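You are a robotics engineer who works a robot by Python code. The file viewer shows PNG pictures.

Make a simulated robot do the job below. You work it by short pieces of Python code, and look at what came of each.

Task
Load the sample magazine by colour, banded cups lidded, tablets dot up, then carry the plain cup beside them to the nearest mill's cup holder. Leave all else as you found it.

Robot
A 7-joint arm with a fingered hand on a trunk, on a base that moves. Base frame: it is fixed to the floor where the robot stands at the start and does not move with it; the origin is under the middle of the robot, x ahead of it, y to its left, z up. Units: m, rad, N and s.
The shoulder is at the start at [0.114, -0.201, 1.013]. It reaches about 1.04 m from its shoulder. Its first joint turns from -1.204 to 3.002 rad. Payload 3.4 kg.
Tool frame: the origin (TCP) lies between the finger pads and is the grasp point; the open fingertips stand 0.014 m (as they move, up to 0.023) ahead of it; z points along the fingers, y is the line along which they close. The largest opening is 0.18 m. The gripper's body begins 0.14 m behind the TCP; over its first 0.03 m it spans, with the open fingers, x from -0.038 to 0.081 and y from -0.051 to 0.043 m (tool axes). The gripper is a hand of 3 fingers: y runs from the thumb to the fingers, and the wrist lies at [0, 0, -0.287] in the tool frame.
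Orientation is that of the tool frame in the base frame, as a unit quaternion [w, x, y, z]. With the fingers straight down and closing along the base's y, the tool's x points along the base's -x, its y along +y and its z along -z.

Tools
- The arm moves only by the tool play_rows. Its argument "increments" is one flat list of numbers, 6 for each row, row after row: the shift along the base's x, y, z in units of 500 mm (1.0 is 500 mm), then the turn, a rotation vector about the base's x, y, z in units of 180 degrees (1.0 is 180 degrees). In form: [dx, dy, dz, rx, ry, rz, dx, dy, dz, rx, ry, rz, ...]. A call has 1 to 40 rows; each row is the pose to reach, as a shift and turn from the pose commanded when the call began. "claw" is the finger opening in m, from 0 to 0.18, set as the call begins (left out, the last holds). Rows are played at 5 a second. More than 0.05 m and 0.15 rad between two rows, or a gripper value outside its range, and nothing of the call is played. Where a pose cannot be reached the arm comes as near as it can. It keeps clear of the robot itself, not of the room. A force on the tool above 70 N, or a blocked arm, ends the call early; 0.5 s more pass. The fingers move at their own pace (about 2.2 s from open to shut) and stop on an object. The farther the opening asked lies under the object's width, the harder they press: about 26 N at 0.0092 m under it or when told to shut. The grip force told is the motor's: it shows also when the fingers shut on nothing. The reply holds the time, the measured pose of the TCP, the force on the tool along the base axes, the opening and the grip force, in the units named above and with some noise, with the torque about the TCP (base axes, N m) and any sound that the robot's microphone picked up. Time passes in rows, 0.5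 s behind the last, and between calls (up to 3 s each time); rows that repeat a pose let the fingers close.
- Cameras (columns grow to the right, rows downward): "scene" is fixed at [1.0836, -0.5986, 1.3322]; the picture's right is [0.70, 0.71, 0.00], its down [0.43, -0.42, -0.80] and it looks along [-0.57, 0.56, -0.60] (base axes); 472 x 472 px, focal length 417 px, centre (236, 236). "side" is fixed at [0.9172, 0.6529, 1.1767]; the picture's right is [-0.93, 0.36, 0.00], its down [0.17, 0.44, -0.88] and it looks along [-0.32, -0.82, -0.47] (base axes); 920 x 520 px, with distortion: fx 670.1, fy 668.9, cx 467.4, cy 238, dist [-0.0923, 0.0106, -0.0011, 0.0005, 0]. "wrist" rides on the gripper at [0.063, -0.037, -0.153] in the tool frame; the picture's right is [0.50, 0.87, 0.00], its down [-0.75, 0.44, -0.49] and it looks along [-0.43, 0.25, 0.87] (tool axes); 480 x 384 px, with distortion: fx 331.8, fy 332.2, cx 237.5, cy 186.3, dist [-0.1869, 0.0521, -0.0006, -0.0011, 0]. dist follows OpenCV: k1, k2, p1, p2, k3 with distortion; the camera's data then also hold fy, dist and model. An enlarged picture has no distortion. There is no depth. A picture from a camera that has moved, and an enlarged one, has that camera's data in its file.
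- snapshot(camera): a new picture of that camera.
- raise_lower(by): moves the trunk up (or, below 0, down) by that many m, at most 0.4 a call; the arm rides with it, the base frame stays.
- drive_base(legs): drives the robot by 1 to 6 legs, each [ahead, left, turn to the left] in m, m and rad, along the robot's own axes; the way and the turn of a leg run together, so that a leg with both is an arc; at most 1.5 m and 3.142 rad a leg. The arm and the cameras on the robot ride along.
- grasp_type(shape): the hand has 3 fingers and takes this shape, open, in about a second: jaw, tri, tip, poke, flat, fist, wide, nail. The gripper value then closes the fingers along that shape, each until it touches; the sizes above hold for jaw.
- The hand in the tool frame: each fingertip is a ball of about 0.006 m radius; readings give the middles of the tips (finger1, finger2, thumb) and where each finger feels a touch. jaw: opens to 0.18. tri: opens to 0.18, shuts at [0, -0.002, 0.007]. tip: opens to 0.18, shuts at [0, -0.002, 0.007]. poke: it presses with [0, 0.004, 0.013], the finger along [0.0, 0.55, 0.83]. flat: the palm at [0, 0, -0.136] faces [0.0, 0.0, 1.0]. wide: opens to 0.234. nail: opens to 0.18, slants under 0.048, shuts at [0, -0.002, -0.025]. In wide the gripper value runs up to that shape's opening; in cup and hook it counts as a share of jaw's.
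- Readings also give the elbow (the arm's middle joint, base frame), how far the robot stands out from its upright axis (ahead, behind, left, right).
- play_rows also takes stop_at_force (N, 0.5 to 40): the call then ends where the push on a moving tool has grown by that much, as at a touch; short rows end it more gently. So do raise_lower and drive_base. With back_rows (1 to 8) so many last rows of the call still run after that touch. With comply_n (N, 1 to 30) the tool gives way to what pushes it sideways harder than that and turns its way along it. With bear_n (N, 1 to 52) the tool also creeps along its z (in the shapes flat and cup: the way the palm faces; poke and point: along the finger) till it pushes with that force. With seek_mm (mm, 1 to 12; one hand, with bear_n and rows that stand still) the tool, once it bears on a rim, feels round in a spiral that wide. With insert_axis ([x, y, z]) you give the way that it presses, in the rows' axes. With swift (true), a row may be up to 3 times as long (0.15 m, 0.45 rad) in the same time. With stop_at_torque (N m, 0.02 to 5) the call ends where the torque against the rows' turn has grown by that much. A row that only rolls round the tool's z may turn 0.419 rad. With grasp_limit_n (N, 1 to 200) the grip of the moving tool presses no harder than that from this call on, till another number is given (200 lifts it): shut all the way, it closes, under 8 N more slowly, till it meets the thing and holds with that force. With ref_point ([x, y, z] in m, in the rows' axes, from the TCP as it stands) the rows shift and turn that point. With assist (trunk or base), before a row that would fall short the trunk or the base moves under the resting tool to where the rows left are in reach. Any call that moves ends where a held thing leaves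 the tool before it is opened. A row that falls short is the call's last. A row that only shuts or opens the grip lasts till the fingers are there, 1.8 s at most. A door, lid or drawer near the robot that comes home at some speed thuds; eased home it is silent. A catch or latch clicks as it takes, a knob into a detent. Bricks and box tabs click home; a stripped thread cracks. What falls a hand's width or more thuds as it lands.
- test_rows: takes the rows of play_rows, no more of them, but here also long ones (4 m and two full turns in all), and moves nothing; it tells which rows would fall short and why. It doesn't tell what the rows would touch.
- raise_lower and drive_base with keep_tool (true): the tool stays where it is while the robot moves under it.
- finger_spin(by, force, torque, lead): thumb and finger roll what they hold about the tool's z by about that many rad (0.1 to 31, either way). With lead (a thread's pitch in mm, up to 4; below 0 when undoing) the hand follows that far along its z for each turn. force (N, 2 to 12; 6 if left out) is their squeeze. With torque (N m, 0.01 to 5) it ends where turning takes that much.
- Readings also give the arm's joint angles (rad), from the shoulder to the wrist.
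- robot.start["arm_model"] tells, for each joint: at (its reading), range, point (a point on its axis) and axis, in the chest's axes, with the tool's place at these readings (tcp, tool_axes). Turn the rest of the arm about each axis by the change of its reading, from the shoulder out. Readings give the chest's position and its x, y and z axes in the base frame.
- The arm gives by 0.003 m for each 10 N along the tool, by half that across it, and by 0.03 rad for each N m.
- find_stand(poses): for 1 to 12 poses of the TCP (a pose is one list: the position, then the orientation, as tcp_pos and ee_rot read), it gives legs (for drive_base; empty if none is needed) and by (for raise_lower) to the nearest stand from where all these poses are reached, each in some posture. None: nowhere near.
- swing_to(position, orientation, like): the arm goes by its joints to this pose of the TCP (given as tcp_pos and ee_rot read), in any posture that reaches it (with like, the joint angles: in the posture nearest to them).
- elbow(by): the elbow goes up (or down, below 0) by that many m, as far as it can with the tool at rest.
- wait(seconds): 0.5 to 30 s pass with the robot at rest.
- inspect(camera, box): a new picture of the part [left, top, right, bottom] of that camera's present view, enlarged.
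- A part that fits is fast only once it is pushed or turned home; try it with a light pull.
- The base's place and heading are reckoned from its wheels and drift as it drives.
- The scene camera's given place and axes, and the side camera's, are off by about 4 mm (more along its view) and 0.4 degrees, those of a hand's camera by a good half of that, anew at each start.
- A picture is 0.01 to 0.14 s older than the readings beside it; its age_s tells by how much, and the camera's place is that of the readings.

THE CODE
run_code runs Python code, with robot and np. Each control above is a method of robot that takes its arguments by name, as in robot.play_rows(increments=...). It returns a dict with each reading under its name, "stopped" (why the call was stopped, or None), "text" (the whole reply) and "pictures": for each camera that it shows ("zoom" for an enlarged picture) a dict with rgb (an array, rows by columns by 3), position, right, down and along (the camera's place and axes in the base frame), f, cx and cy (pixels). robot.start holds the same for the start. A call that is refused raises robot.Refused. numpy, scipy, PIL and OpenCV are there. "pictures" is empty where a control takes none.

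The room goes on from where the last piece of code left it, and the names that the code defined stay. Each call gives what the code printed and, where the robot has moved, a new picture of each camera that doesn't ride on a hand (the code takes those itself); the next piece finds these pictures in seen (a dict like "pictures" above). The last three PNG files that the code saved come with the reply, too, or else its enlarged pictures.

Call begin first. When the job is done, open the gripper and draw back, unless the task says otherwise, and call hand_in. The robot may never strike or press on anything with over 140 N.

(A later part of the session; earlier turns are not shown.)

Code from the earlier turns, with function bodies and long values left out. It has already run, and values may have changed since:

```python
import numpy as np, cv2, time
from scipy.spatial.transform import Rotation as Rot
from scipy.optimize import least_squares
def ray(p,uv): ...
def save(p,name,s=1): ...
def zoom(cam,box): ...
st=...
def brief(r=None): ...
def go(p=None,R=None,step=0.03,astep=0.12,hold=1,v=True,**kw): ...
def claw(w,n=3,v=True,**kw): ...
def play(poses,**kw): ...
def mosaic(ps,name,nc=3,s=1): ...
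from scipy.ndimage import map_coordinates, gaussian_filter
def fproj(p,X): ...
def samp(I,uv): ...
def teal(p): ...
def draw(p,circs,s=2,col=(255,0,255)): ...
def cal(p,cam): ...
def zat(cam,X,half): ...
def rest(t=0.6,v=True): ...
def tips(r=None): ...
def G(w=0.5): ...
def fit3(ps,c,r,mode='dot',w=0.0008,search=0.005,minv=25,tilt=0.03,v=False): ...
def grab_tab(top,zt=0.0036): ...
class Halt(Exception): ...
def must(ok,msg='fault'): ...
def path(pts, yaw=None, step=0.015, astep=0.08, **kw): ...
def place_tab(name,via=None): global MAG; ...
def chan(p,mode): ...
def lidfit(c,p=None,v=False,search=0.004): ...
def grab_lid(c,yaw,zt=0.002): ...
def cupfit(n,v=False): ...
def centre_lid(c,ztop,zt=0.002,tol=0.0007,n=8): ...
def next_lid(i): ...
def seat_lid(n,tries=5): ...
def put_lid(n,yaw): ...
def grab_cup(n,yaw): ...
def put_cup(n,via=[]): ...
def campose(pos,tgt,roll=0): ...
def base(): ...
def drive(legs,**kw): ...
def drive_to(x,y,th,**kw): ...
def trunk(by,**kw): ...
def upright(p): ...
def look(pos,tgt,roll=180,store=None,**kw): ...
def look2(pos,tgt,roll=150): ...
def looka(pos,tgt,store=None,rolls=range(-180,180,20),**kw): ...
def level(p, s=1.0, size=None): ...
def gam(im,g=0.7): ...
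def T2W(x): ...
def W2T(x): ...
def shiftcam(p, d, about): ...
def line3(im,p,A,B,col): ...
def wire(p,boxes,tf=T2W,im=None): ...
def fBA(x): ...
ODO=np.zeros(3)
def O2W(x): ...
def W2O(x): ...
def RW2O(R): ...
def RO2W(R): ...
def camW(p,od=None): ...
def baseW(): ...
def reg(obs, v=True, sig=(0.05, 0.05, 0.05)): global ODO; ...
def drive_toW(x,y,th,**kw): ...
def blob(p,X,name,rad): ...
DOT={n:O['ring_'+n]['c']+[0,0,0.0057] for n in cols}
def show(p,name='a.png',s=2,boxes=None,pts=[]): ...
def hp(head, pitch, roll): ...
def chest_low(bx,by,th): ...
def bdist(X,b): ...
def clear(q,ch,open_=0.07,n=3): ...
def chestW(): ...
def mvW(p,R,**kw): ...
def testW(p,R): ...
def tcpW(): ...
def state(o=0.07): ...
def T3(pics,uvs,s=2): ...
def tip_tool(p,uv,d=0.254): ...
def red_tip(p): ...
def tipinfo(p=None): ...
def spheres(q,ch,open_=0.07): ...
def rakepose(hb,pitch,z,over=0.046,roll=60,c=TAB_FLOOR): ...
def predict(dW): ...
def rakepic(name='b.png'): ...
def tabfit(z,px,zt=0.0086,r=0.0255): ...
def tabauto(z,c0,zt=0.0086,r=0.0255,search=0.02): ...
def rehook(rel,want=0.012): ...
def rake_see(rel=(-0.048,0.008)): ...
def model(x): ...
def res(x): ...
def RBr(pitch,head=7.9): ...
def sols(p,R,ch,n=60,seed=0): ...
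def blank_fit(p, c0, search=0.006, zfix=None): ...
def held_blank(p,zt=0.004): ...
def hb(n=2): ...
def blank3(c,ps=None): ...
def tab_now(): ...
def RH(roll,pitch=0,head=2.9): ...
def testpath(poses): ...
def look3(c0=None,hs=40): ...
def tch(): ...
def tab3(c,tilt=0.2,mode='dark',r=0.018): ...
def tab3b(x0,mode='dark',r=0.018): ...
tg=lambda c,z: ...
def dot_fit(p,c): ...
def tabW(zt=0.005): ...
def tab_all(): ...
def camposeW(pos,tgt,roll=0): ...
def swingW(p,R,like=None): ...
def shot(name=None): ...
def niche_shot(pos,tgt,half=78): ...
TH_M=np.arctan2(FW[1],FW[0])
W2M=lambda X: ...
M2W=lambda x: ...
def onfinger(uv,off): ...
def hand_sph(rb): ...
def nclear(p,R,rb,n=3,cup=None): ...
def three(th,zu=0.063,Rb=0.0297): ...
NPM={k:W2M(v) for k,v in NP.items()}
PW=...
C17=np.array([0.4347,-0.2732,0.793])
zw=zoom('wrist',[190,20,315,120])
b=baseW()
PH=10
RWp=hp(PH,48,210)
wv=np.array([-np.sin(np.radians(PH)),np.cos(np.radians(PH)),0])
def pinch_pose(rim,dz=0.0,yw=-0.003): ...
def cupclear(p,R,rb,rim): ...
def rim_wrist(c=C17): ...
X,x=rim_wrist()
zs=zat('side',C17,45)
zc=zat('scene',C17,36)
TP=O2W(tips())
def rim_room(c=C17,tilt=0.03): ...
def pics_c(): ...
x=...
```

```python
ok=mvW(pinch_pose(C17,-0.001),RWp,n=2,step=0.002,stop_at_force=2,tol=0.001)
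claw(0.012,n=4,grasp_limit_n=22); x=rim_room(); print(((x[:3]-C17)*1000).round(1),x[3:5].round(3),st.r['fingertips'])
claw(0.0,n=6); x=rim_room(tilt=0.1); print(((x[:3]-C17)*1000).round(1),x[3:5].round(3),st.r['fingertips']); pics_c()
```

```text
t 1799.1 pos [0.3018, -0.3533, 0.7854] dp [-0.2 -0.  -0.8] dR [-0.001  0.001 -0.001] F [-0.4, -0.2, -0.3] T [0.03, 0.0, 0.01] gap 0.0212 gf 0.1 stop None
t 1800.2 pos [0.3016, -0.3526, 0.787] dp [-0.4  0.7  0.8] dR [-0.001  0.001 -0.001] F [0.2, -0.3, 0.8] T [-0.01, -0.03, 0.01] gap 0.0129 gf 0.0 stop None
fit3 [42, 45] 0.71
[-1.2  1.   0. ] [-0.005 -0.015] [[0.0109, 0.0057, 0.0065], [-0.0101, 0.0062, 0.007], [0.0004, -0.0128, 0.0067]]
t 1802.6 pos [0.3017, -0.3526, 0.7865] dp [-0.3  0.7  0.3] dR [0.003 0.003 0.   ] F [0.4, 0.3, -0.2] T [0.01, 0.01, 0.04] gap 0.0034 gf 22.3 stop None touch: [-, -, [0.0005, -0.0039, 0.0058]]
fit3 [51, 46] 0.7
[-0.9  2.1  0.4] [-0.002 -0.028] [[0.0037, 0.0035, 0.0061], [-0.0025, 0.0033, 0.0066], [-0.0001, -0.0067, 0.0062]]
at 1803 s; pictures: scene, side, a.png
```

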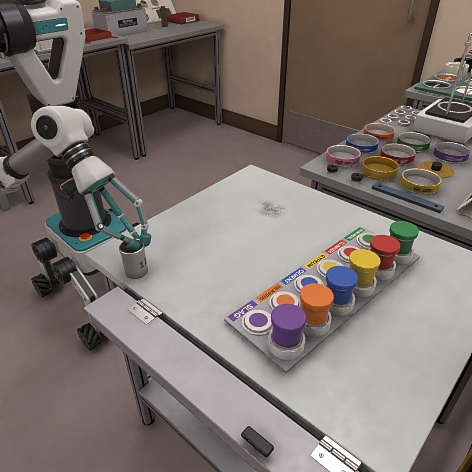

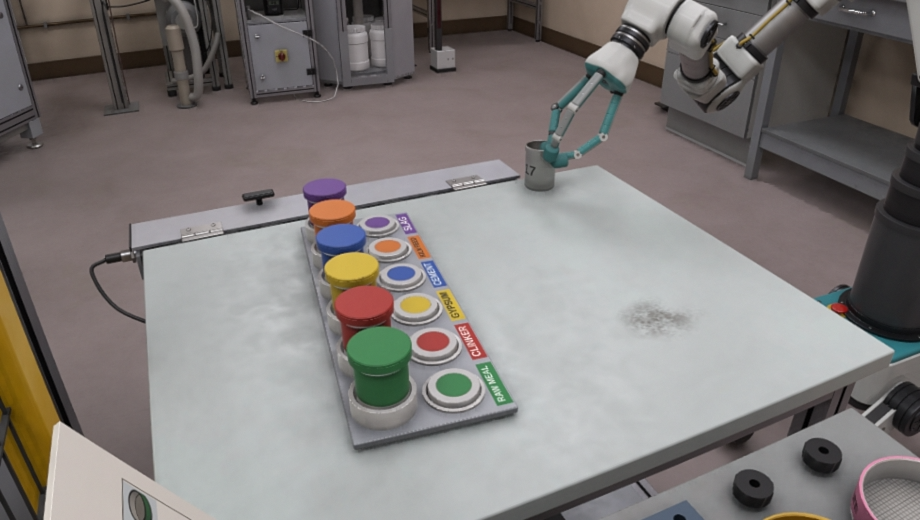

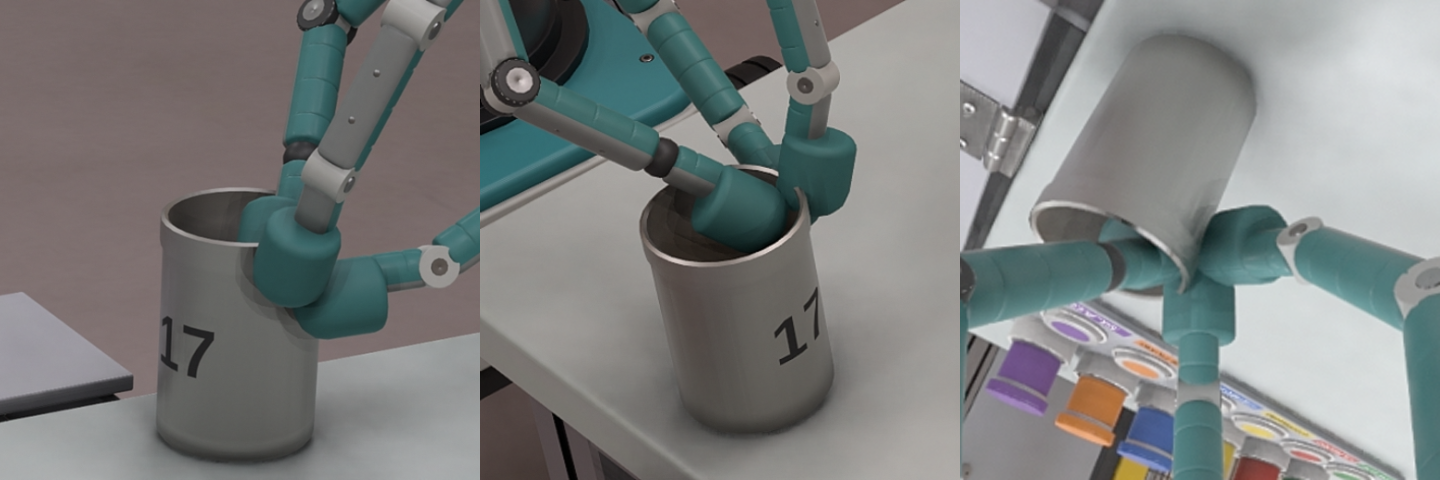

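```python
def cup_axes(x):
    a=np.array([x[3],x[4],1.0]); a/=np.linalg.norm(a); return np.array(x[:3]),a     # rim centre, axis (up)
def cup_pts(p,x):
    c,a=cup_axes(x); v=c-p['position']; vp=v-a*(v@a); D=np.linalg.norm(vp); e1=vp/D; e2=np.cross(a,e1); P=[];N=[]
    for s in (1,-1):
        k=0.025/D; n=-k*e1+s*np.sqrt(1-k*k)*e2
        for h in np.linspace(0.014,0.066,16): P.append(c-a*h+0.025*n); N.append(n)
    for t in np.radians(np.linspace(-65,65,17)):
        n=-np.cos(t)*e1+np.sin(t)*e2; P.append(c-a*0.0715+0.0243*n); N.append(n-a*0.3)
    for t in np.radians(np.linspace(-80,80,21)):
        n=np.cos(t)*e1+np.sin(t)*e2; P.append(c-a*0.0005+0.0257*n); N.append(n+a*0.3)
    return np.array(P),np.array(N)
def cup_fit(ps,x0,v=True,srch=(0.004,0.002,0.0012)):
    x=np.array(x0[:5],float)
    for sr in srch:
        D=[]
        for p in ps:
            P,N=cup_pts(p,x); I=gaussian_filter(p['rgb'].astype(float).mean(2),1.0); H,Wd=I.shape
            bad=cv2.dilate(teal(p).astype(np.uint8),np.ones((11,11),np.uint8)).astype(float)
            u=fproj(p,P); d=fproj(p,P+N*0.001)-u
            tg_=np.gradient(u,axis=0); 
            for j in (0,16,32,49): tg_[j]=u[j+1]-u[j]
            for j in (15,31,48,69): tg_[j]=u[j]-u[j-1]
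            nn=np.c_[tg_[:,1],-tg_[:,0]]; nn/=np.linalg.norm(nn,axis=1)[:,None]
            sc=p['f']/np.linalg.norm(x[:3]-p['position']); ds=np.linspace(-sr,sr,41)*sc
            U=u[:,None]+nn[:,None]*ds[None,:,None]; g=abs(samp(I,U+nn[:,None]*1.2)-samp(I,U-nn[:,None]*1.2)); j=g.argmax(1); i=np.arange(len(u))
            ok=(g[i,j]>2.5)&(j>0)&(j<40)&(samp(bad,U[i,j])<0.1)&(U[i,j,0]>3)&(U[i,j,1]>3)&(U[i,j,0]<Wd-3)&(U[i,j,1]<H-3)
            D.append((p,U[i,j],nn,ok,sc))
        def f(y): return np.r_[np.concatenate([(((fproj(p,cup_pts(p,y)[0])-U)*nn).sum(1)/sc/0.0003)[ok] for p,U,nn,ok,sc in D]),(y-x0[:5])/[0.005,0.005,0.005,0.1,0.1]]
        s=least_squares(f,x,loss='cauchy',x_scale=[1e-3]*3+[1e-2]*2); x=s.x
    if v: print('cup rim',x[:3].round(4),'lean deg',np.degrees(x[3:]).round(1),[int(d[3].sum()) for d in D],np.median(abs(s.fun)).round(2))
    return x
def cup_draw(p,x,s=1):
    im=cv2.resize(gam(p['rgb']),None,fx=s,fy=s,interpolation=cv2.INTER_CUBIC).copy()
    for u in fproj(p,cup_pts(p,x)[0])*s: cv2.circle(im,(int(u[0]),int(u[1])),1,(255,0,255),-1)
    return im
def cup_room(x0):
    c=np.array(x0[:3])-[0,0,0.03]; zs=zat('side',c,45); zc=zat('scene',c,36); st.pics=(zs,zc); return cup_fit([zs,zc],x0)
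x=cup_room(np.r_[C17+[-0.001,0.002,0],0,0])
r=go(st.p+[0,0,0.010],step=0.002,hold=3)
x=cup_room(x+[0,0,0.008,0,-0.03]); rest(6); x=cup_room(x); print('rim-tcp',x[:3]-tcpW())
save(cup_draw(st.pics[0],x),'a.png'); save(cup_draw(st.pics[1],x,2),'b.png')
```

```text
cup rim [ 0.4346 -0.2718  0.7917] lean deg [-0.3 -0.4] [52, 49] 0.28
t 1805.2 pos [0.3028, -0.3537, 0.7977] dp [ 0.8 -0.4  1.5] dR [ 0.004  0.003 -0.001] F [0.7, 0.7, -2.5] T [0.04, -0.02, 0.0] gap 0.0033 gf 21.8 stop None touch: [-, -, [-0.0001, -0.0042, 0.0054]]
cup rim [ 0.4354 -0.2727  0.8019] lean deg [ 0.1 -5.6] [51, 56] 0.49
t 1811.2 pos [0.3028, -0.3537, 0.7976] dp [ 0.8 -0.4  1.4] dR [ 0.004  0.003 -0.001] F [0.1, 0.3, -1.2] T [0.03, 0.02, 0.02] gap 0.0033 gf 21.6 stop None touch: [-, -, [0.0001, -0.0038, 0.006]]
cup rim [ 0.4354 -0.2727  0.8018] lean deg [ 0.1 -5.5] [49, 56] 0.43
rim-tcp [ 0.0092 -0.0255  0.0042]
at 1811 s; pictures: scene, side, a.png, b.png
```

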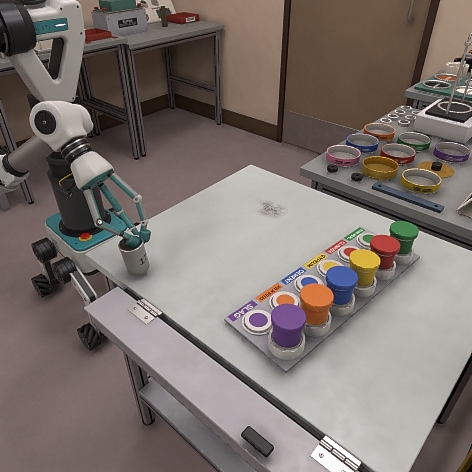

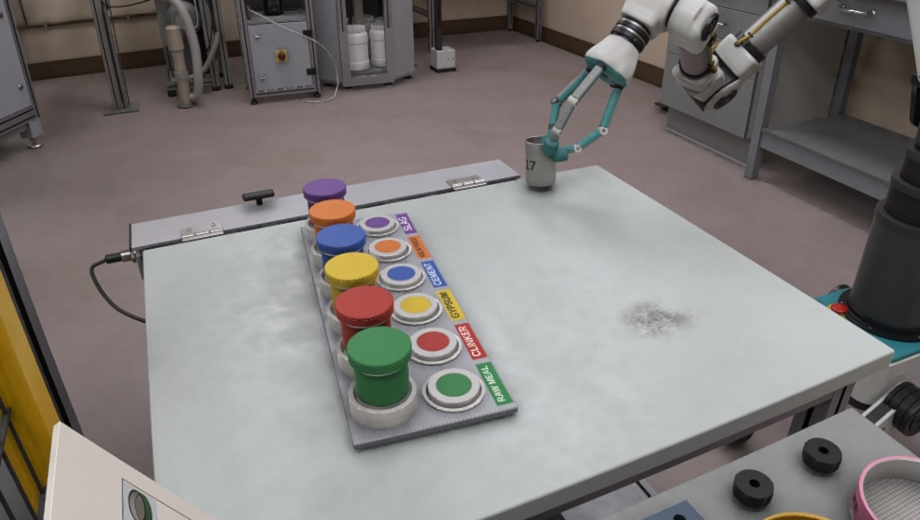

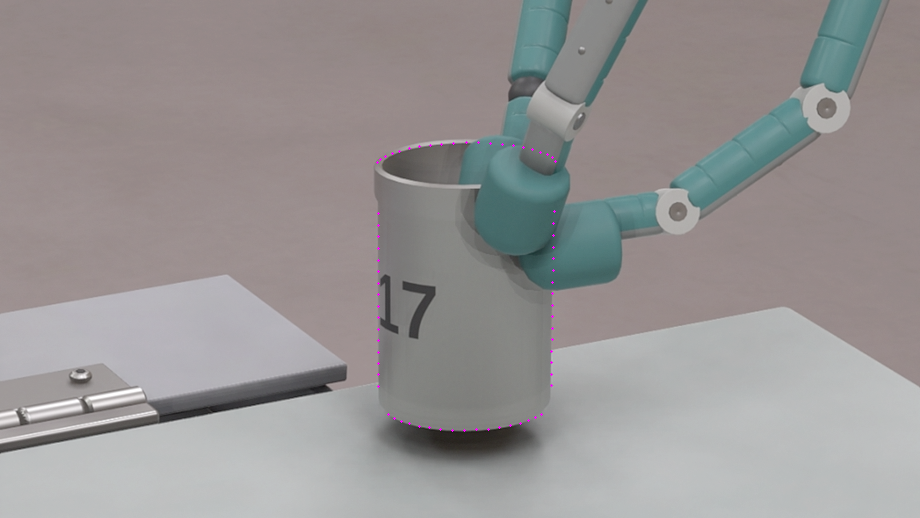

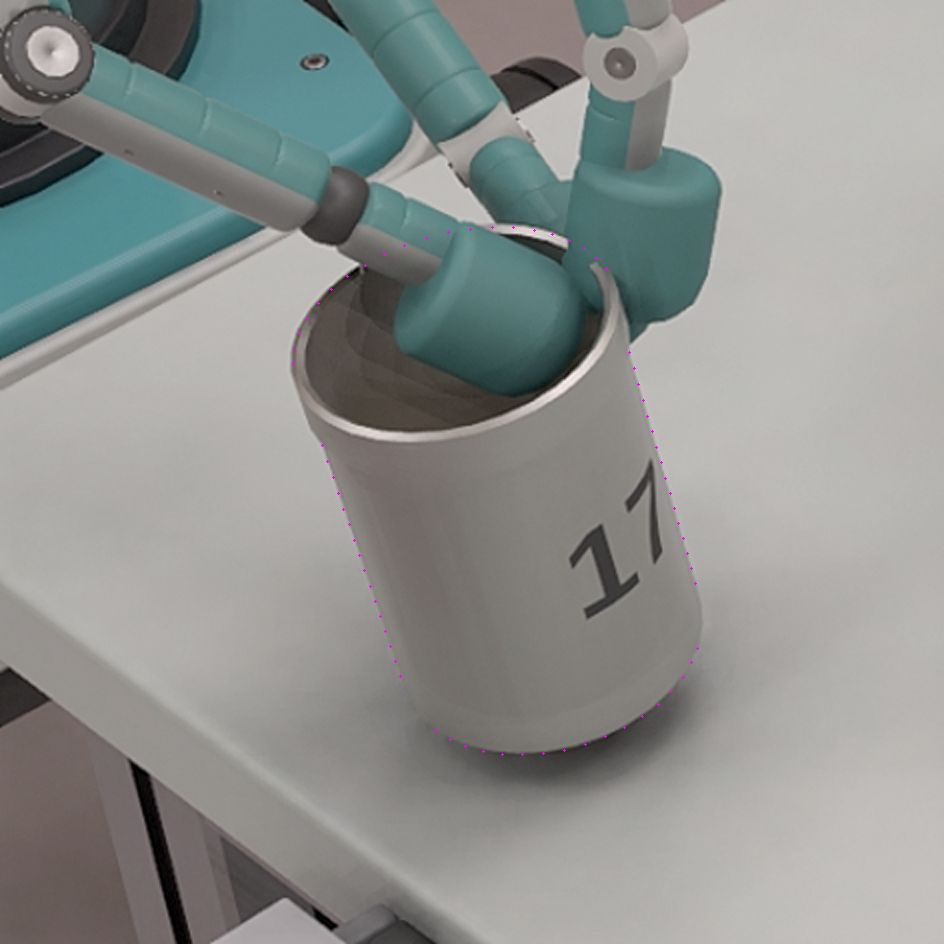

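```python
def cup_tool(x,pw):
    c,a=cup_axes(x); return pw['tR'].inv().apply(c-pw['tp']),pw['tR'].inv().apply(a)
def cup_from_tool(ct,pw):
    c=pw['tp']+pw['tR'].apply(ct[0]); a=pw['tR'].apply(ct[1]); return np.r_[c,a[:2]/a[2]]
def cup_wrist(ct,v=True):
    p=G(); z=cal(zoom('wrist',[100,0,310,168]),'wrist'); z['tp']=p['tp']; z['tR']=p['tR']; z=camW(z); st.pw=camW(p); st.zw=z
    x=cup_fit([z],cup_from_tool(ct,z),v=v); c2=cup_tool(x,z); base_=c2[0]-0.072*c2[1]
    if v: print('  in tool: rim',(c2[0]*1000).round(1),'base',(base_*1000).round(1),'gap',st.r['finger_gap'])
    return x,c2
pw=camW(G()); CT0=cup_tool(x,pw); print('room: rim',CT0[0]*1000,'base',(CT0[0]-0.072*CT0[1])*1000)
xw,CT1=cup_wrist(CT0); i1=cup_draw(st.zw,xw)
r=go(st.p+[0,0,0.006],step=0.003,v=False)
r=drive([[0,0.14,0]]); xw,CT2=cup_wrist(CT0); x=cup_room(xw); pw=camW(G()); ct=cup_tool(x,pw); print('room: rim',ct[0]*1000,'base',(ct[0]-0.072*ct[1])*1000)
mosaic([i1,cup_draw(st.zw,xw)],'a.png',2)
```

```text
room: rim [ -6.3151 -26.6957  -0.1021] base [ 40.7259 -20.1423  54.0107]
cup rim [ 0.4372 -0.273   0.8007] lean deg [ 1.8 -5.5] [47] 0.17
  in tool: rim [ -6.9 -27.3   1.8] base [ 41.6 -20.4  54.6] gap 0.0033
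base [-0.3577, 0.0748, -0.165] tcp [0.3227, -0.2292, 0.7991] None []
cup rim [ 0.4341 -0.1336  0.8062] lean deg [ 0.1 -7.3] [48] 0.35
  in tool: rim [ -5.  -28.4   0.1] base [ 41.6 -19.   54.1] gap 0.0033
cup rim [ 0.4311 -0.1279  0.805 ] lean deg [ 1.1 -5.9] [54, 15] 0.38
room: rim [ -2.142  -22.5458  -0.4712] base [ 45.7342 -15.0197  52.7757]
at 1816 s; pictures: scene, side, a.png
```

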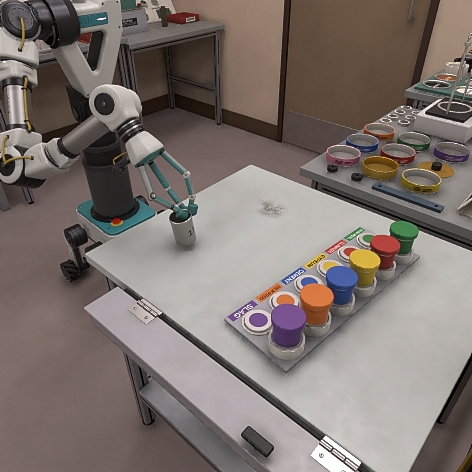

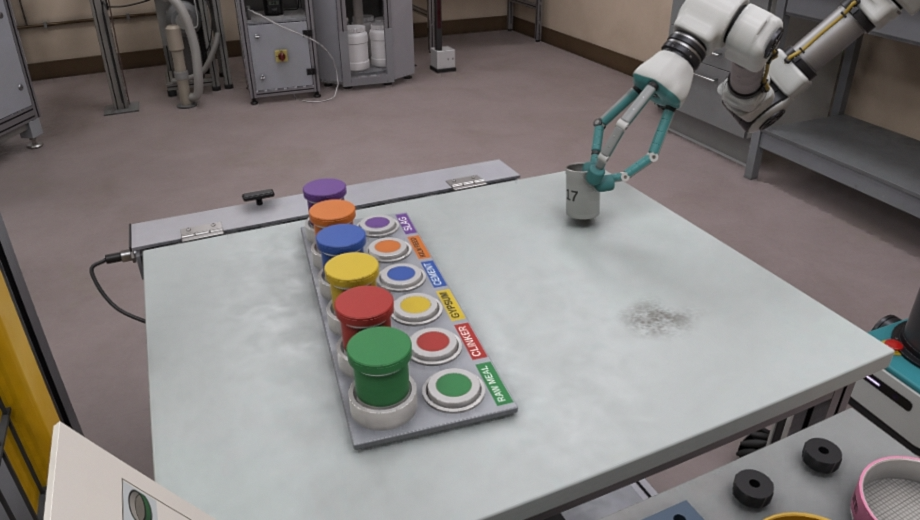

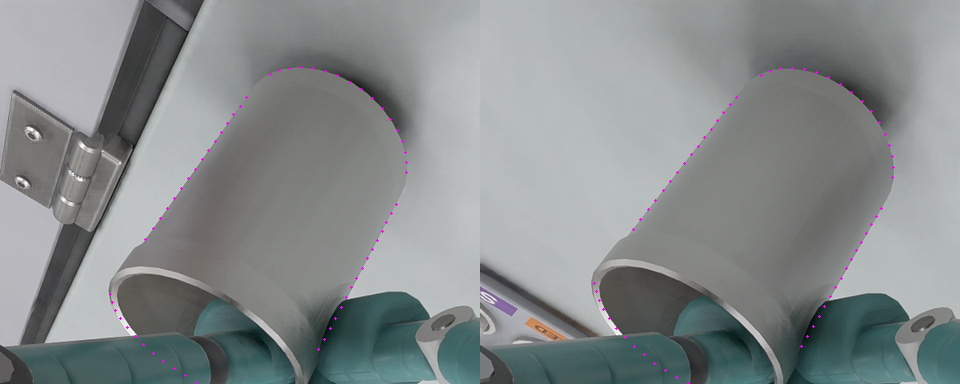

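```python
ODO[:2]+=[-0.003,0.005]
r=go(st.p+[0,0,0.05],step=0.008,v=False)
b=baseW(); drive_toW(-0.42,b[1],b[2]); xw,CT2=cup_wrist(CT2)
drive_toW(-0.42,-1.25,b[2]); xw,CT2=cup_wrist(CT2); i1=cup_draw(st.zw,xw)
if st.r['finger_gap']>0.002:
    drive_toW(0.80,-1.30,b[2]); xw,CT2=cup_wrist(CT2)
print(baseW(),tcpW())
mosaic([i1,cup_draw(st.zw,xw)],'a.png',2)
```

```text
base [-0.4762, 0.1002, -0.164] tcp [0.202, -0.2029, 0.8501] None []
cup rim [ 0.3084 -0.1378  0.854 ] lean deg [ 0.5 -8. ] [49] 0.29
  in tool: rim [ -6.4 -28.4   1. ] base [ 40.5 -18.6  54.7] gap 0.0035
base [-0.7055, -1.1924, -0.191] tcp [-0.0343, -1.5072, 0.852] None []
cup rim [ 0.2966 -1.4642  0.8544] lean deg [ 1.  -8.2] [49] 0.2
  in tool: rim [ -6.  -26.5  -0.1] base [ 41.6 -16.5  53. ] gap 0.0035
base [0.4898, -1.4482, -0.156] tcp [1.1684, -1.7408, 0.8497] None []
cup rim [ 1.523  -1.4857  0.8531] lean deg [-0.2 -8.9] [48] 0.28
  in tool: rim [ -6.  -26.5   0.8] base [ 40.  -15.8  55.2] gap 0.0035
[ 0.7945 -1.2884  0.0157] [ 1.513  -1.4606  0.8498]
at 1836 s; pictures: scene, side, a.png
```

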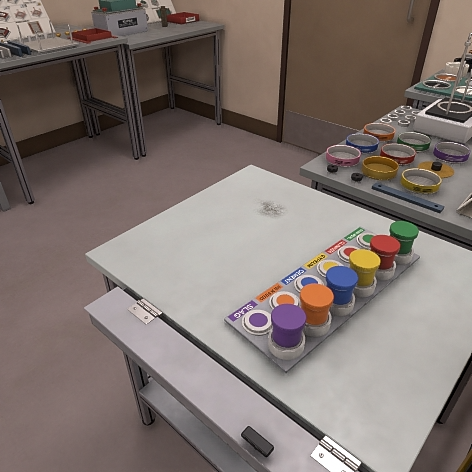

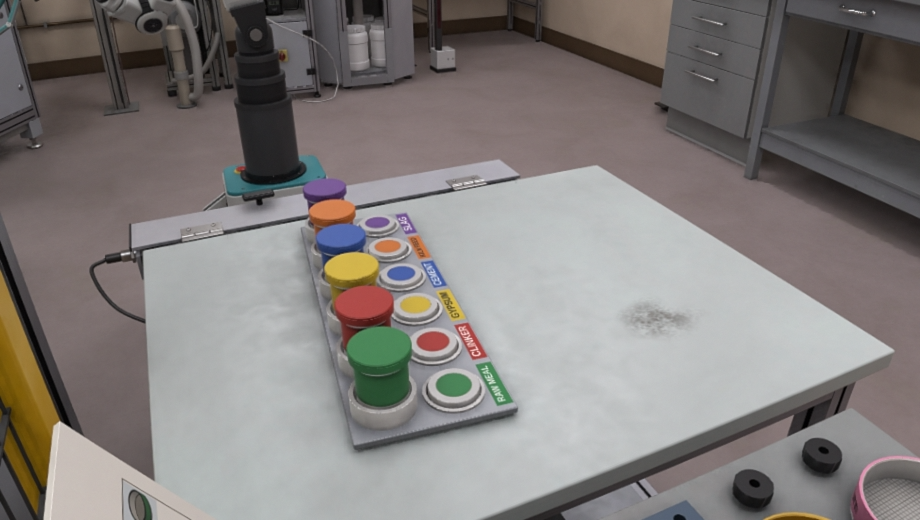

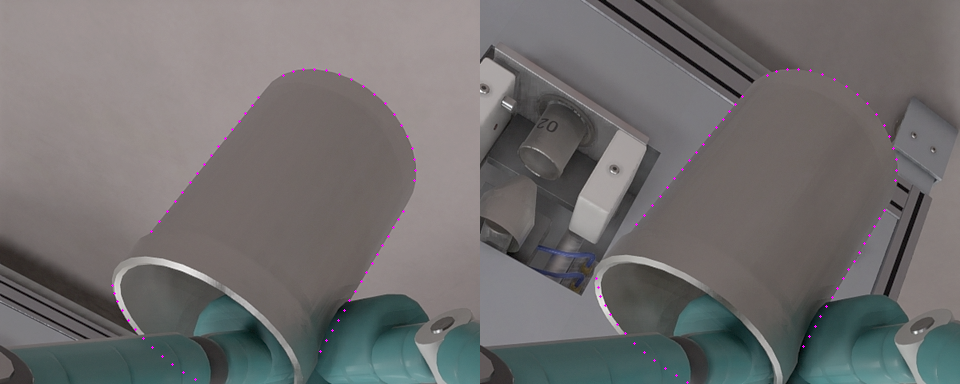

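```python
b=baseW(); drive_toW(b[0],b[1],TH_M); xw,CT2=cup_wrist(CT2)
r=trunk(-0.22); print(st.r['joint angles'])
b=baseW(); hd=np.degrees(b[2]); fw=np.array([np.cos(b[2]),np.sin(b[2]),0]); lf=np.array([-fw[1],fw[0],0])
tgt=np.r_[b[:2],0.56]+fw*0.74-lf*0.17; Rm=hp(hd+10,48,210); tx=testW(tgt,Rm); print(tx,W2M(tgt),W2M(np.r_[b[:2],0]))
if 'every row' in tx: go(W2O(tgt),RW2O(Rm),step=0.012,astep=0.05); print(st.r['joint angles'])
xw,CT2=cup_wrist(CT2); p=st.pw; im=cv2.resize(gam(p['rgb']),None,fx=2,fy=2,interpolation=cv2.INTER_CUBIC).copy(); PM=G()
for k,v in NPM.items():
    u=fproj(p,M2W(v))*2
    if k in('nTL','nTR','nBL','nBR','scrL','scrR','shFL','shFR'): cv2.circle(im,(int(u[0]),int(u[1])),3,(255,0,255),-1); print(k,u.round())
save(im,'a.png')
```

```text
base [0.4868, -1.4471, 0.7] tcp [1.1553, -1.1262, 0.8506] None []
cup rim [ 1.4302 -0.8584  0.8528] lean deg [17.3  3.2] [19] 0.62
  in tool: rim [-14.1 -30.9   9.8] base [ 42.3 -15.   51.7] gap 0.0024
trunk [-0.003, 0.539] [0.6203, -1.3402, 0.8952] [0.6338, 0.5395, -0.5543] tcp [1.1559, -1.1258, 0.6317] None False
[1.061, 0.756, -0.586, 2.463, 0.503, -1.667, -0.759]
every row is in reach [-0.3846  0.0065  0.165 ] [-1.115  0.214 -0.395]
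t 1846.6 pos [1.161, -1.1025, 0.5592] dp [-2.  -0.8 -0.8] dR [ 0.005  0.004 -0.001] F [-0.8, 0.0, -2.0] T [0.01, 0.0, 0.02] gap 0.001 gf 22.0 stop None touch: [-, [-0.0056, 0.0001, 0.0066], [-0.0017, -0.0044, 0.0066]]
[0.97, 0.716, -0.675, 2.327, 0.344, -1.496, -0.782]
cup rim [ 1.427  -0.8241  0.559 ] lean deg [10.6 17.4] [16] 0.51
  in tool: rim [-17.1 -21.6  15.7] base [ 46.3 -21.5  49.8] gap 0.0009
nTL [340. 531.]
nTR [ 73. 409.]
nBL [439. 296.]
nBR [218. 167.]
scrL [391. 353.]
scrR [211. 254.]
shFL [429. 306.]
shFR [227. 188.]
at 1848 s; pictures: scene, side, a.png
```

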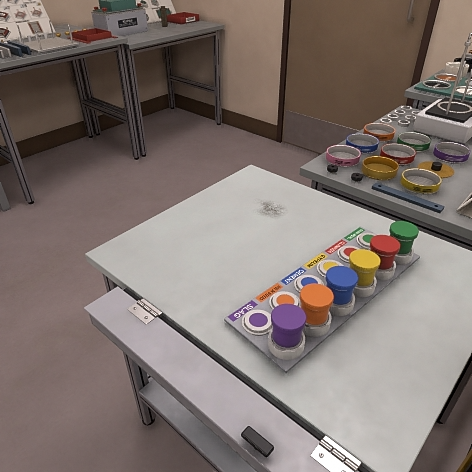

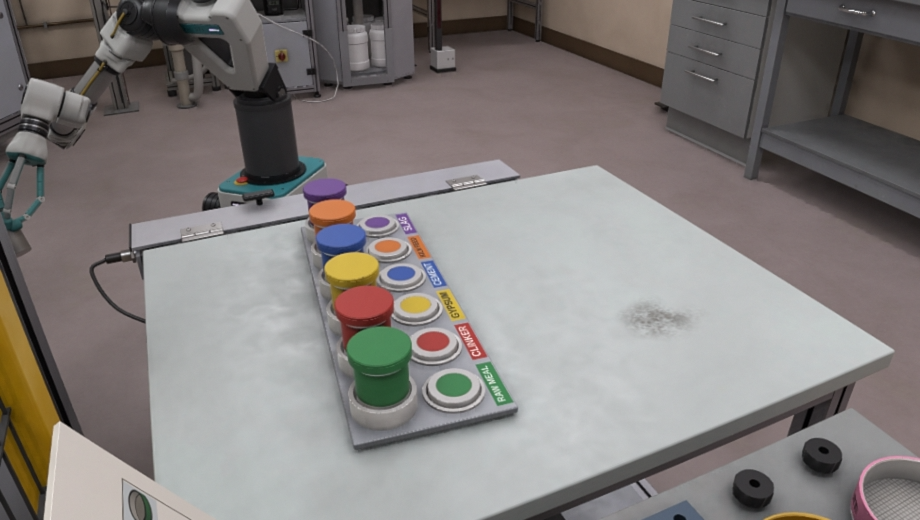

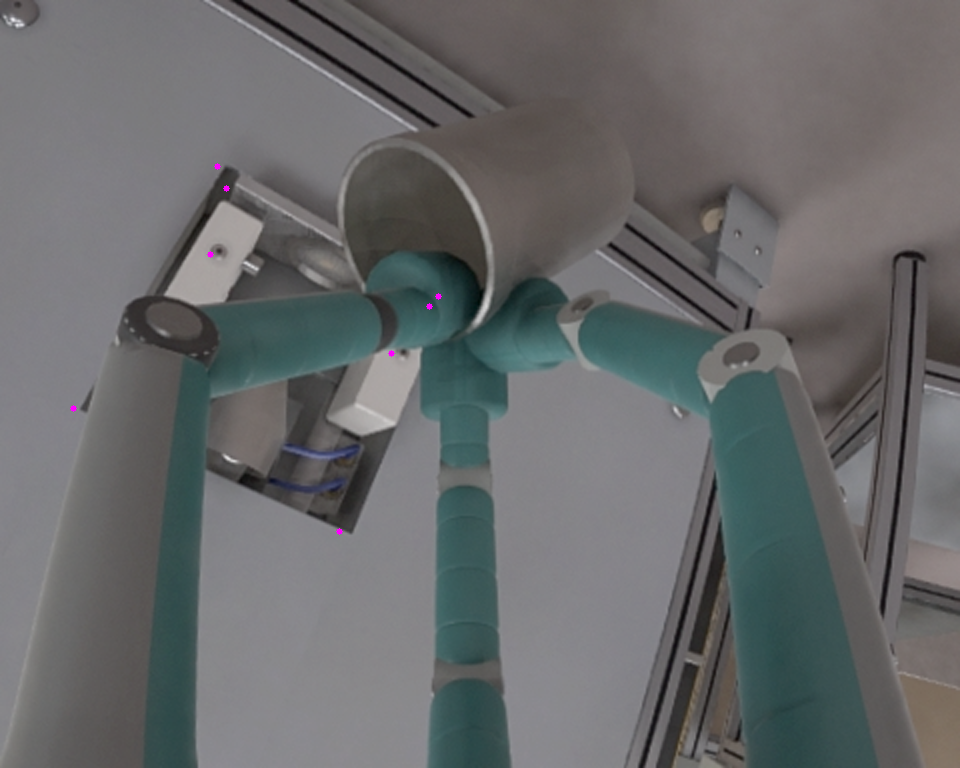

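```python
pw=camW(PM); rimpx=np.array([(341,205),(360,154),(395,142),(440,160),(477,210),(491,265),(484,310),(470,329),(347,258)])/2
Rr=ray(pw,rimpx); P=pw['position']
def line_dist(c,a,uv):
    v=ray(pw,np.array(uv)/2); n=np.cross(v,a); n/=np.linalg.norm(n); return abs((c-P)@n)
def f(x):
    c,a=cup_axes(x); X=P+Rr*(((c-P)@a)/(Rr@a))[:,None]; out=list((np.linalg.norm(X-c,axis=1)-0.0247)/0.0005)
    for uv in [(470,119),(530,103),(540,276),(605,240)]: out.append((line_dist(c,a,uv)-0.025)/0.0005)
    cb=c-a*0.0715; Rb=ray(pw,np.array([(634,185),(620,140),(590,108)])/2); X=P+Rb*(((cb-P)@a)/(Rb@a))[:,None]; out+=list((np.linalg.norm(X-cb,axis=1)-0.0243)/0.002)
    return np.array(out)
s=least_squares(f,np.r_[pw['tp']-lf*0.022+[0,0,-0.01],-0.6*lf[:2]],x_scale=[1e-3]*3+[1e-2]*2); xs=s.x; c,a=cup_axes(xs)
B_=np.c_[fw,lf,[0,0,1]]; print(s.fun.round(1),'rim-tcp (fw,lf,up)',(c-pw['tp'])@B_,'axis',a@B_,np.degrees(np.arccos(a[2])))
for t in tips(): 
    d=O2W(t)-c; print('ball depth below rim',round(-d@a*1000,1),'radius',round(np.linalg.norm(d-a*(d@a))*1000,1))
print(st.r['fingertips'])
print(testW(np.r_[b[:2],0.075]+fw*0.66-lf*0.17,Rm)); print(testW(np.r_[b[:2],0.075]+fw*0.74-lf*0.17,Rm))
save(cup_draw(pw,xs,2),'a.png')
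```

```text
[-1.1  0.8  0.5  0.4 -0.6 -0.4  0.8  1.4  0.7 -0.6 -0.8 -2.7  0.2  1.1  0.5  0.4] rim-tcp (fw,lf,up) [-0.0008 -0.0242 -0.0079] axis [-0.1869 -0.5344  0.8243] 34.47923821806
ball depth below rim 9.9 radius 29.1
ball depth below rim 9.1 radius 26.9
ball depth below rim 8.9 radius 19.2
[[-0.0045, 0.0039, 0.0038], [-0.007, -0.0006, 0.0066], [-0.001, -0.0056, 0.0068]]
every row is in reach
every row is in reach
at 1848 s; pictures: scene, side, a.png
```

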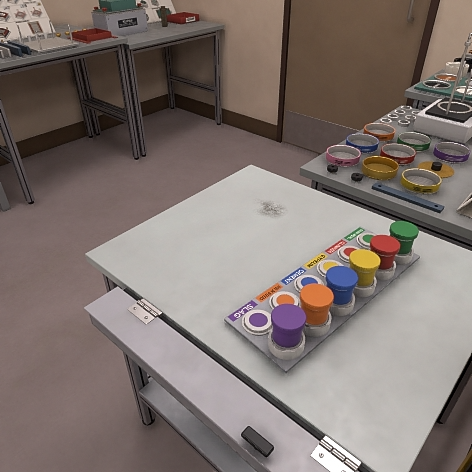

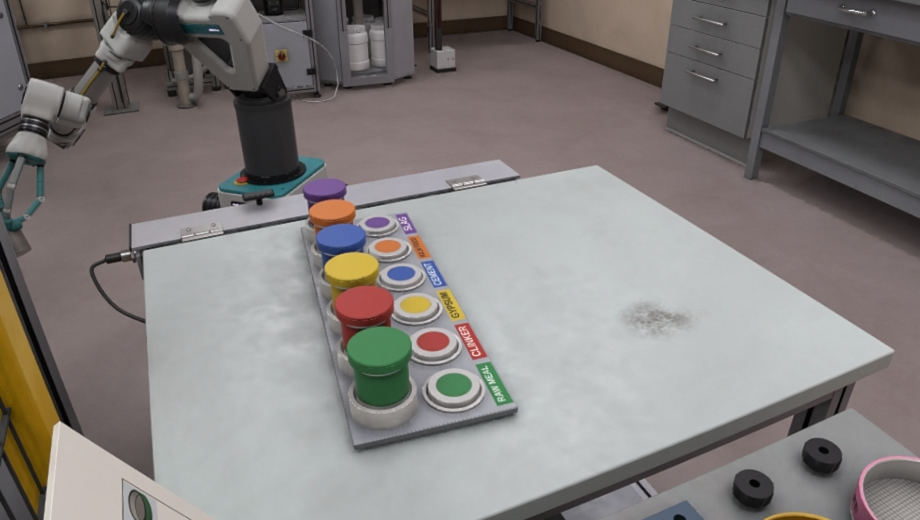

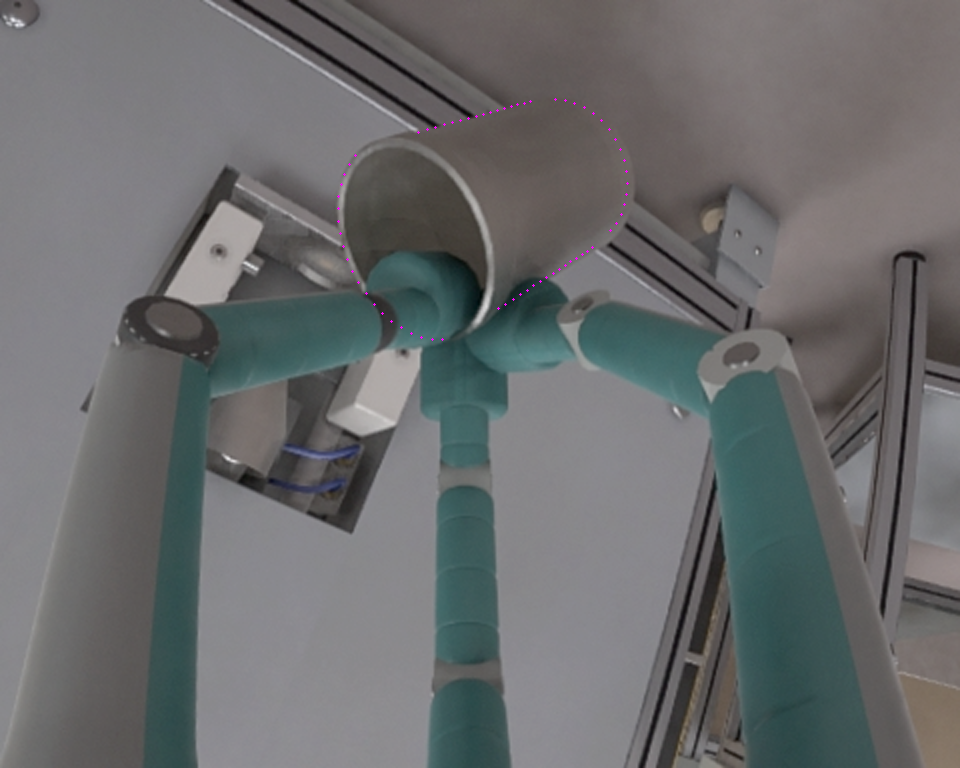

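```python
CT2=cup_tool(xs,pw)
t=O2W(st.p); r=go(W2O([t[0],t[1],0.105]),step=0.015)
def cup_wrist(ct,v=True,box=[120,0,340,176],srch=(0.004,0.002,0.0012)):
    p=G(); z=cal(zoom('wrist',box),'wrist'); z['tp']=p['tp']; z['tR']=p['tR']; z=camW(z); st.pw=camW(p); st.zw=z
    x=cup_fit([z],cup_from_tool(ct,z),v=v,srch=srch); c2=cup_tool(x,z); c,a=cup_axes(x)
    if v: print('  axis (fw,lf,up)',(a@B_).round(2),'tilt',np.degrees(np.arccos(a[2])).round(1),'rim-tcp',((c-z['tp'])@B_*1000).round(1),'gap',st.r['finger_gap'])
    return x,c2
xw,CT2=cup_wrist(CT2); save(cup_draw(st.zw,xw,2),'a.png'); print(st.r['fingertips'],st.r['joint angles'])
```

```text
t 1855.8 pos [1.1617, -1.101, 0.1058] dp [-1.3  0.7  0.8] dR [-0.002 -0.003 -0.005] F [-0.8, -0.2, -1.1] T [-0.05, 0.04, 0.02] gap 0.0004 gf 21.8 stop None touch: [-, [-0.0047, 0.0, 0.0068], [-0.001, -0.0038, 0.0062]]
cup rim [ 1.4134 -0.8491  0.0914] lean deg [ 25.1 -44.5] [49] 0.34
  axis (fw,lf,up) [-0.23 -0.62  0.75] tilt 41.7 rim-tcp [ -2.8 -23.5 -14.5] gap 0.0
[[-0.0045, 0.0039, 0.0038], [-0.0062, -0.0004, 0.0062], [-0.0004, -0.0033, 0.0061]] [0.709, 0.264, -0.682, 1.0, -0.346, -0.321, -0.681]
at 1856 s; pictures: scene, side, a.png
```

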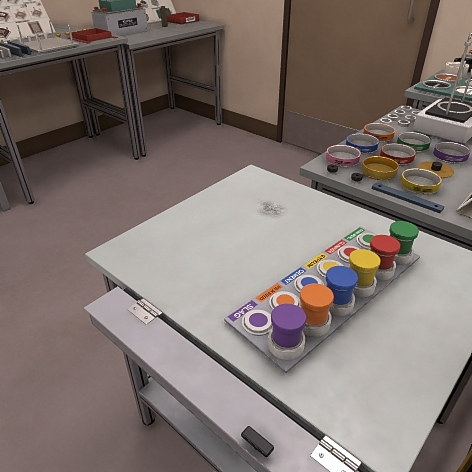

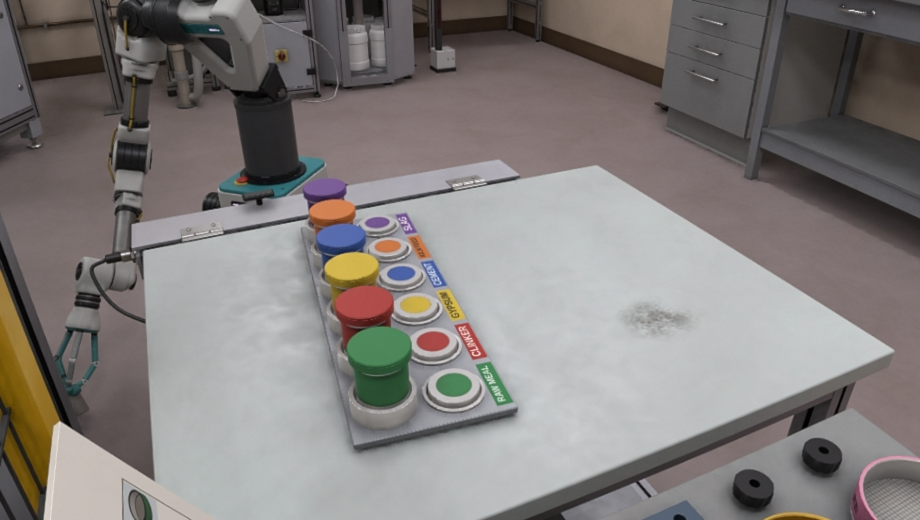

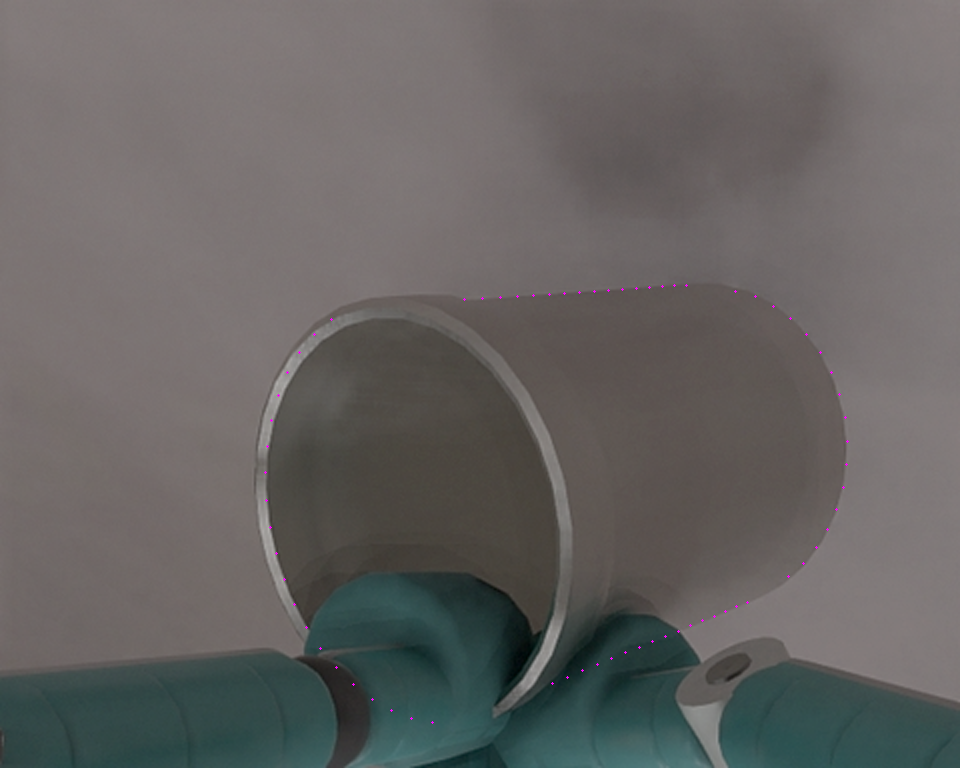

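```python
c,a=cup_axes(xw); h=np.r_[a[:2],0]/np.linalg.norm(a[:2]); tilt=np.arccos(a[2])
edge=c-a*0.072+0.0245*(h*np.cos(tilt)-np.array([0,0,1])*np.sin(tilt)); print('edge',edge)
ax=np.cross(a,[0,0,1.]); ax/=np.linalg.norm(ax)
p0=O2W(st.p)-[0,0,edge[2]+0.0005]; R0=RO2W(st.R); e0=np.r_[edge[:2],-0.0005]; pin0=p0+R0.apply([0,-0.001,0.0065])
def arc(f):
    R=Rot.from_rotvec(ax*tilt*0.72*f)*R0; pin=e0+Rot.from_rotvec(ax*tilt*f).apply(pin0-e0); return pin-R.apply([0,-0.001,0.0065]),R
tx=testpath([(p0,R0)]+[arc(f) for f in (0.25,0.5,0.75,1)]); print(tx)
r=go(W2O(p0),step=0.004,stop_at_force=3)
if 'every row' in tx:
    r=play([(W2O(arc(f)[0]),RW2O(arc(f)[1])) for f in np.linspace(0.03,0.6,14)]+[(W2O(arc(0.6)[0]),RW2O(arc(0.6)[1]))],stop_at_force=8); brief()
    xw,CT2=cup_wrist(CT2,srch=(0.008,0.004,0.002,0.0012)); save(cup_draw(st.zw,xw,2),'a.png'); print(st.r['fingertips'])
```

```text
edge [ 1.3989 -0.8233  0.0214]
every row is in reach
fingertips at the last pose, as now bent (base frame): [[1.144, -1.041, 0.064], [1.15, -1.042, 0.065], [1.149, -1.049, 0.063]]
t 1858.7 pos [1.162, -1.1012, 0.0819] dp [-1.   0.5 -1.2] dR [-0.002 -0.003 -0.005] F [-0.3, 0.1, -2.2] T [-0.02, 0.0, -0.03] gap 0.0 gf 21.8 stop None touch: [-, [-0.0052, 0.0007, 0.0063], [0.0008, -0.0032, 0.0073]]
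t 1862.3 pos [1.151, -1.0676, 0.0787] dp [-0.1  0.6  0.2] dR [-0.002 -0.003  0.003] F [-0.7, -0.6, 0.6] T [-0.01, -0.03, 0.0] gap 0.0 gf 21.3 stop None touch: [-, [-0.0053, 0.0002, 0.0068], [-0.0014, -0.0029, 0.0086]]
cup rim [ 1.3957 -0.8227  0.0763] lean deg [  8.  -21.9] [47] 0.28
  axis (fw,lf,up) [-0.19 -0.33  0.93] tilt 22.2 rim-tcp [ -7.3 -25.5  -2.4] gap 0.0
[[-0.0045, 0.0039, 0.0038], [-0.0054, 0.0004, 0.0058], [-0.0004, -0.0033, 0.0061]]
at 1863 s; pictures: scene, side, a.png
```

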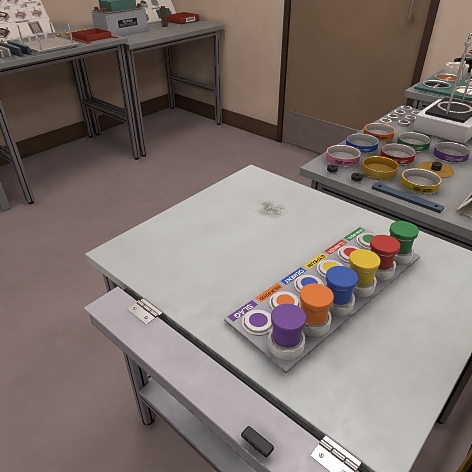

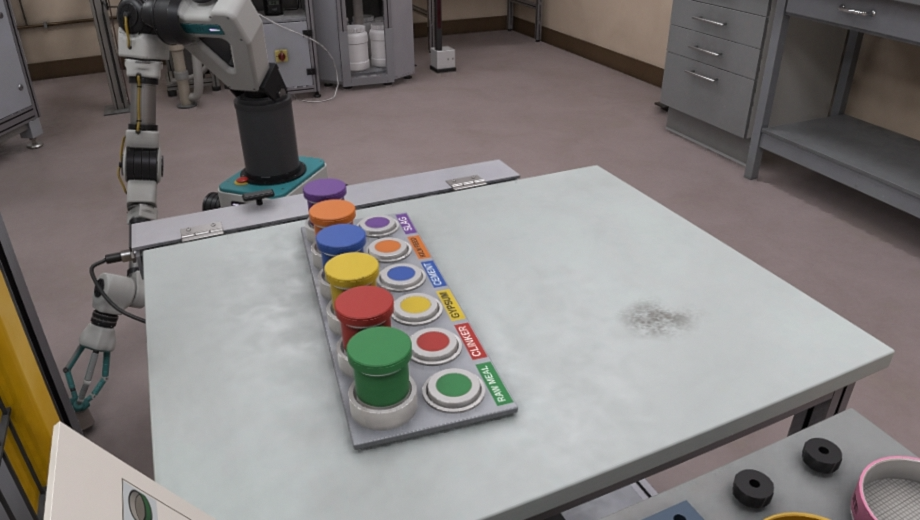

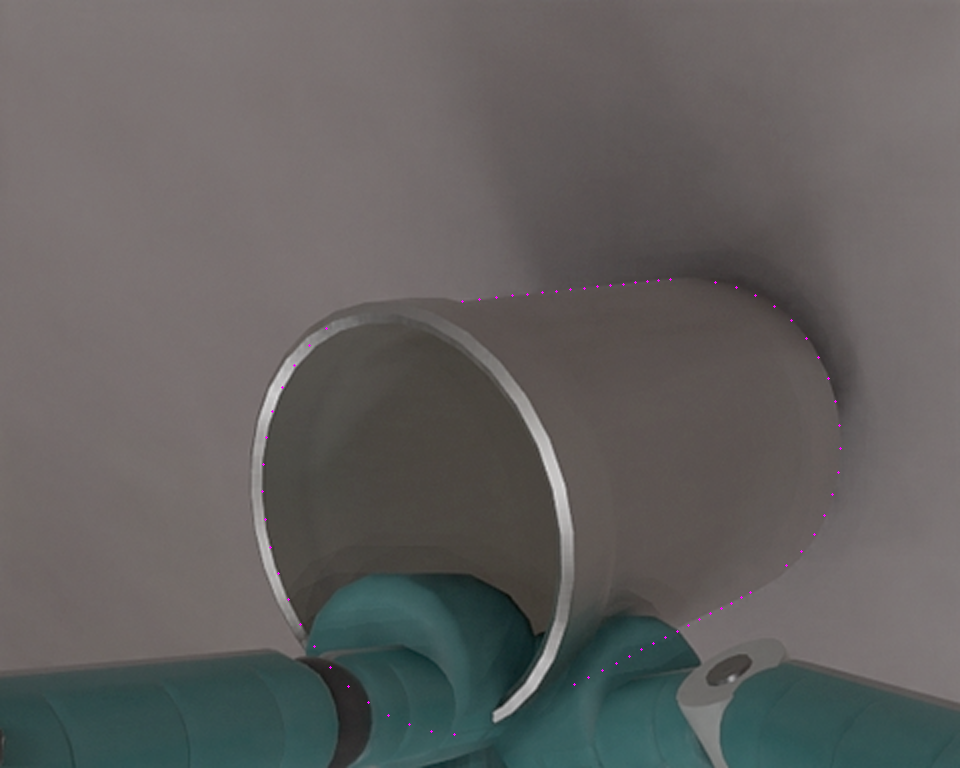

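```python
def upright_step(xw,k=1.0):
    c,a=cup_axes(xw); h=np.r_[a[:2],0]/np.linalg.norm(a[:2]); tilt=np.arccos(a[2])
    edge=c-a*0.072+0.0245*(h*np.cos(tilt)-np.array([0,0,1])*np.sin(tilt)); print('edge',edge)
    ax=np.cross(a,[0,0,1.]); ax/=np.linalg.norm(ax); p0=O2W(st.p); R0=RO2W(st.R); e0=np.r_[edge[:2],0]
    ps=[(e0+Rot.from_rotvec(ax*tilt*k*f).apply(p0-e0),Rot.from_rotvec(ax*tilt*k*f)*R0) for f in list(np.linspace(0.05,1,14))+[1]]
    tx=testpath(ps[::4]+ps[-1:])
    if 'every row' not in tx: print(tx); return
    r=play([(W2O(p),RW2O(R)) for p,R in ps],stop_at_force=6); brief()
upright_step(xw,0.95)
xw,CT2=cup_wrist(CT2,srch=(0.008,0.004,0.002,0.0012)); save(cup_draw(st.zw,xw,2),'a.png'); print(st.r['fingertips'],st.r['joint angles'])
```

```text
edge [ 1.3942 -0.8185  0.0004]
would fall short: row 4, 5 (row 4: the arm is stretched; short by 0.009 m and 0.105 rad; no clear posture reaches the last pose from here; it does with the base 0.2 m ahead and 0.0 to the left; with assist the robot looks for a place from which the rows are in reach)
fingertips at the last pose, as now bent (base frame): [[1.147, -1.035, 0.061], [1.151, -1.036, 0.062], [1.151, -1.043, 0.062]]
cup rim [ 1.3958 -0.8227  0.0764] lean deg [  8. -22.] [48] 0.25
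  axis (fw,lf,up) [-0.19 -0.33  0.93] tilt 22.2 rim-tcp [ -7.2 -25.5  -2.3] gap 0.0
[[-0.0045, 0.0039, 0.0038], [-0.0054, 0.0004, 0.0058], [-0.0004, -0.0033, 0.0061]] [0.843, 0.042, -0.677, 0.709, -0.574, -0.548, -0.709]
at 1863 s; pictures: scene, side, a.png
```

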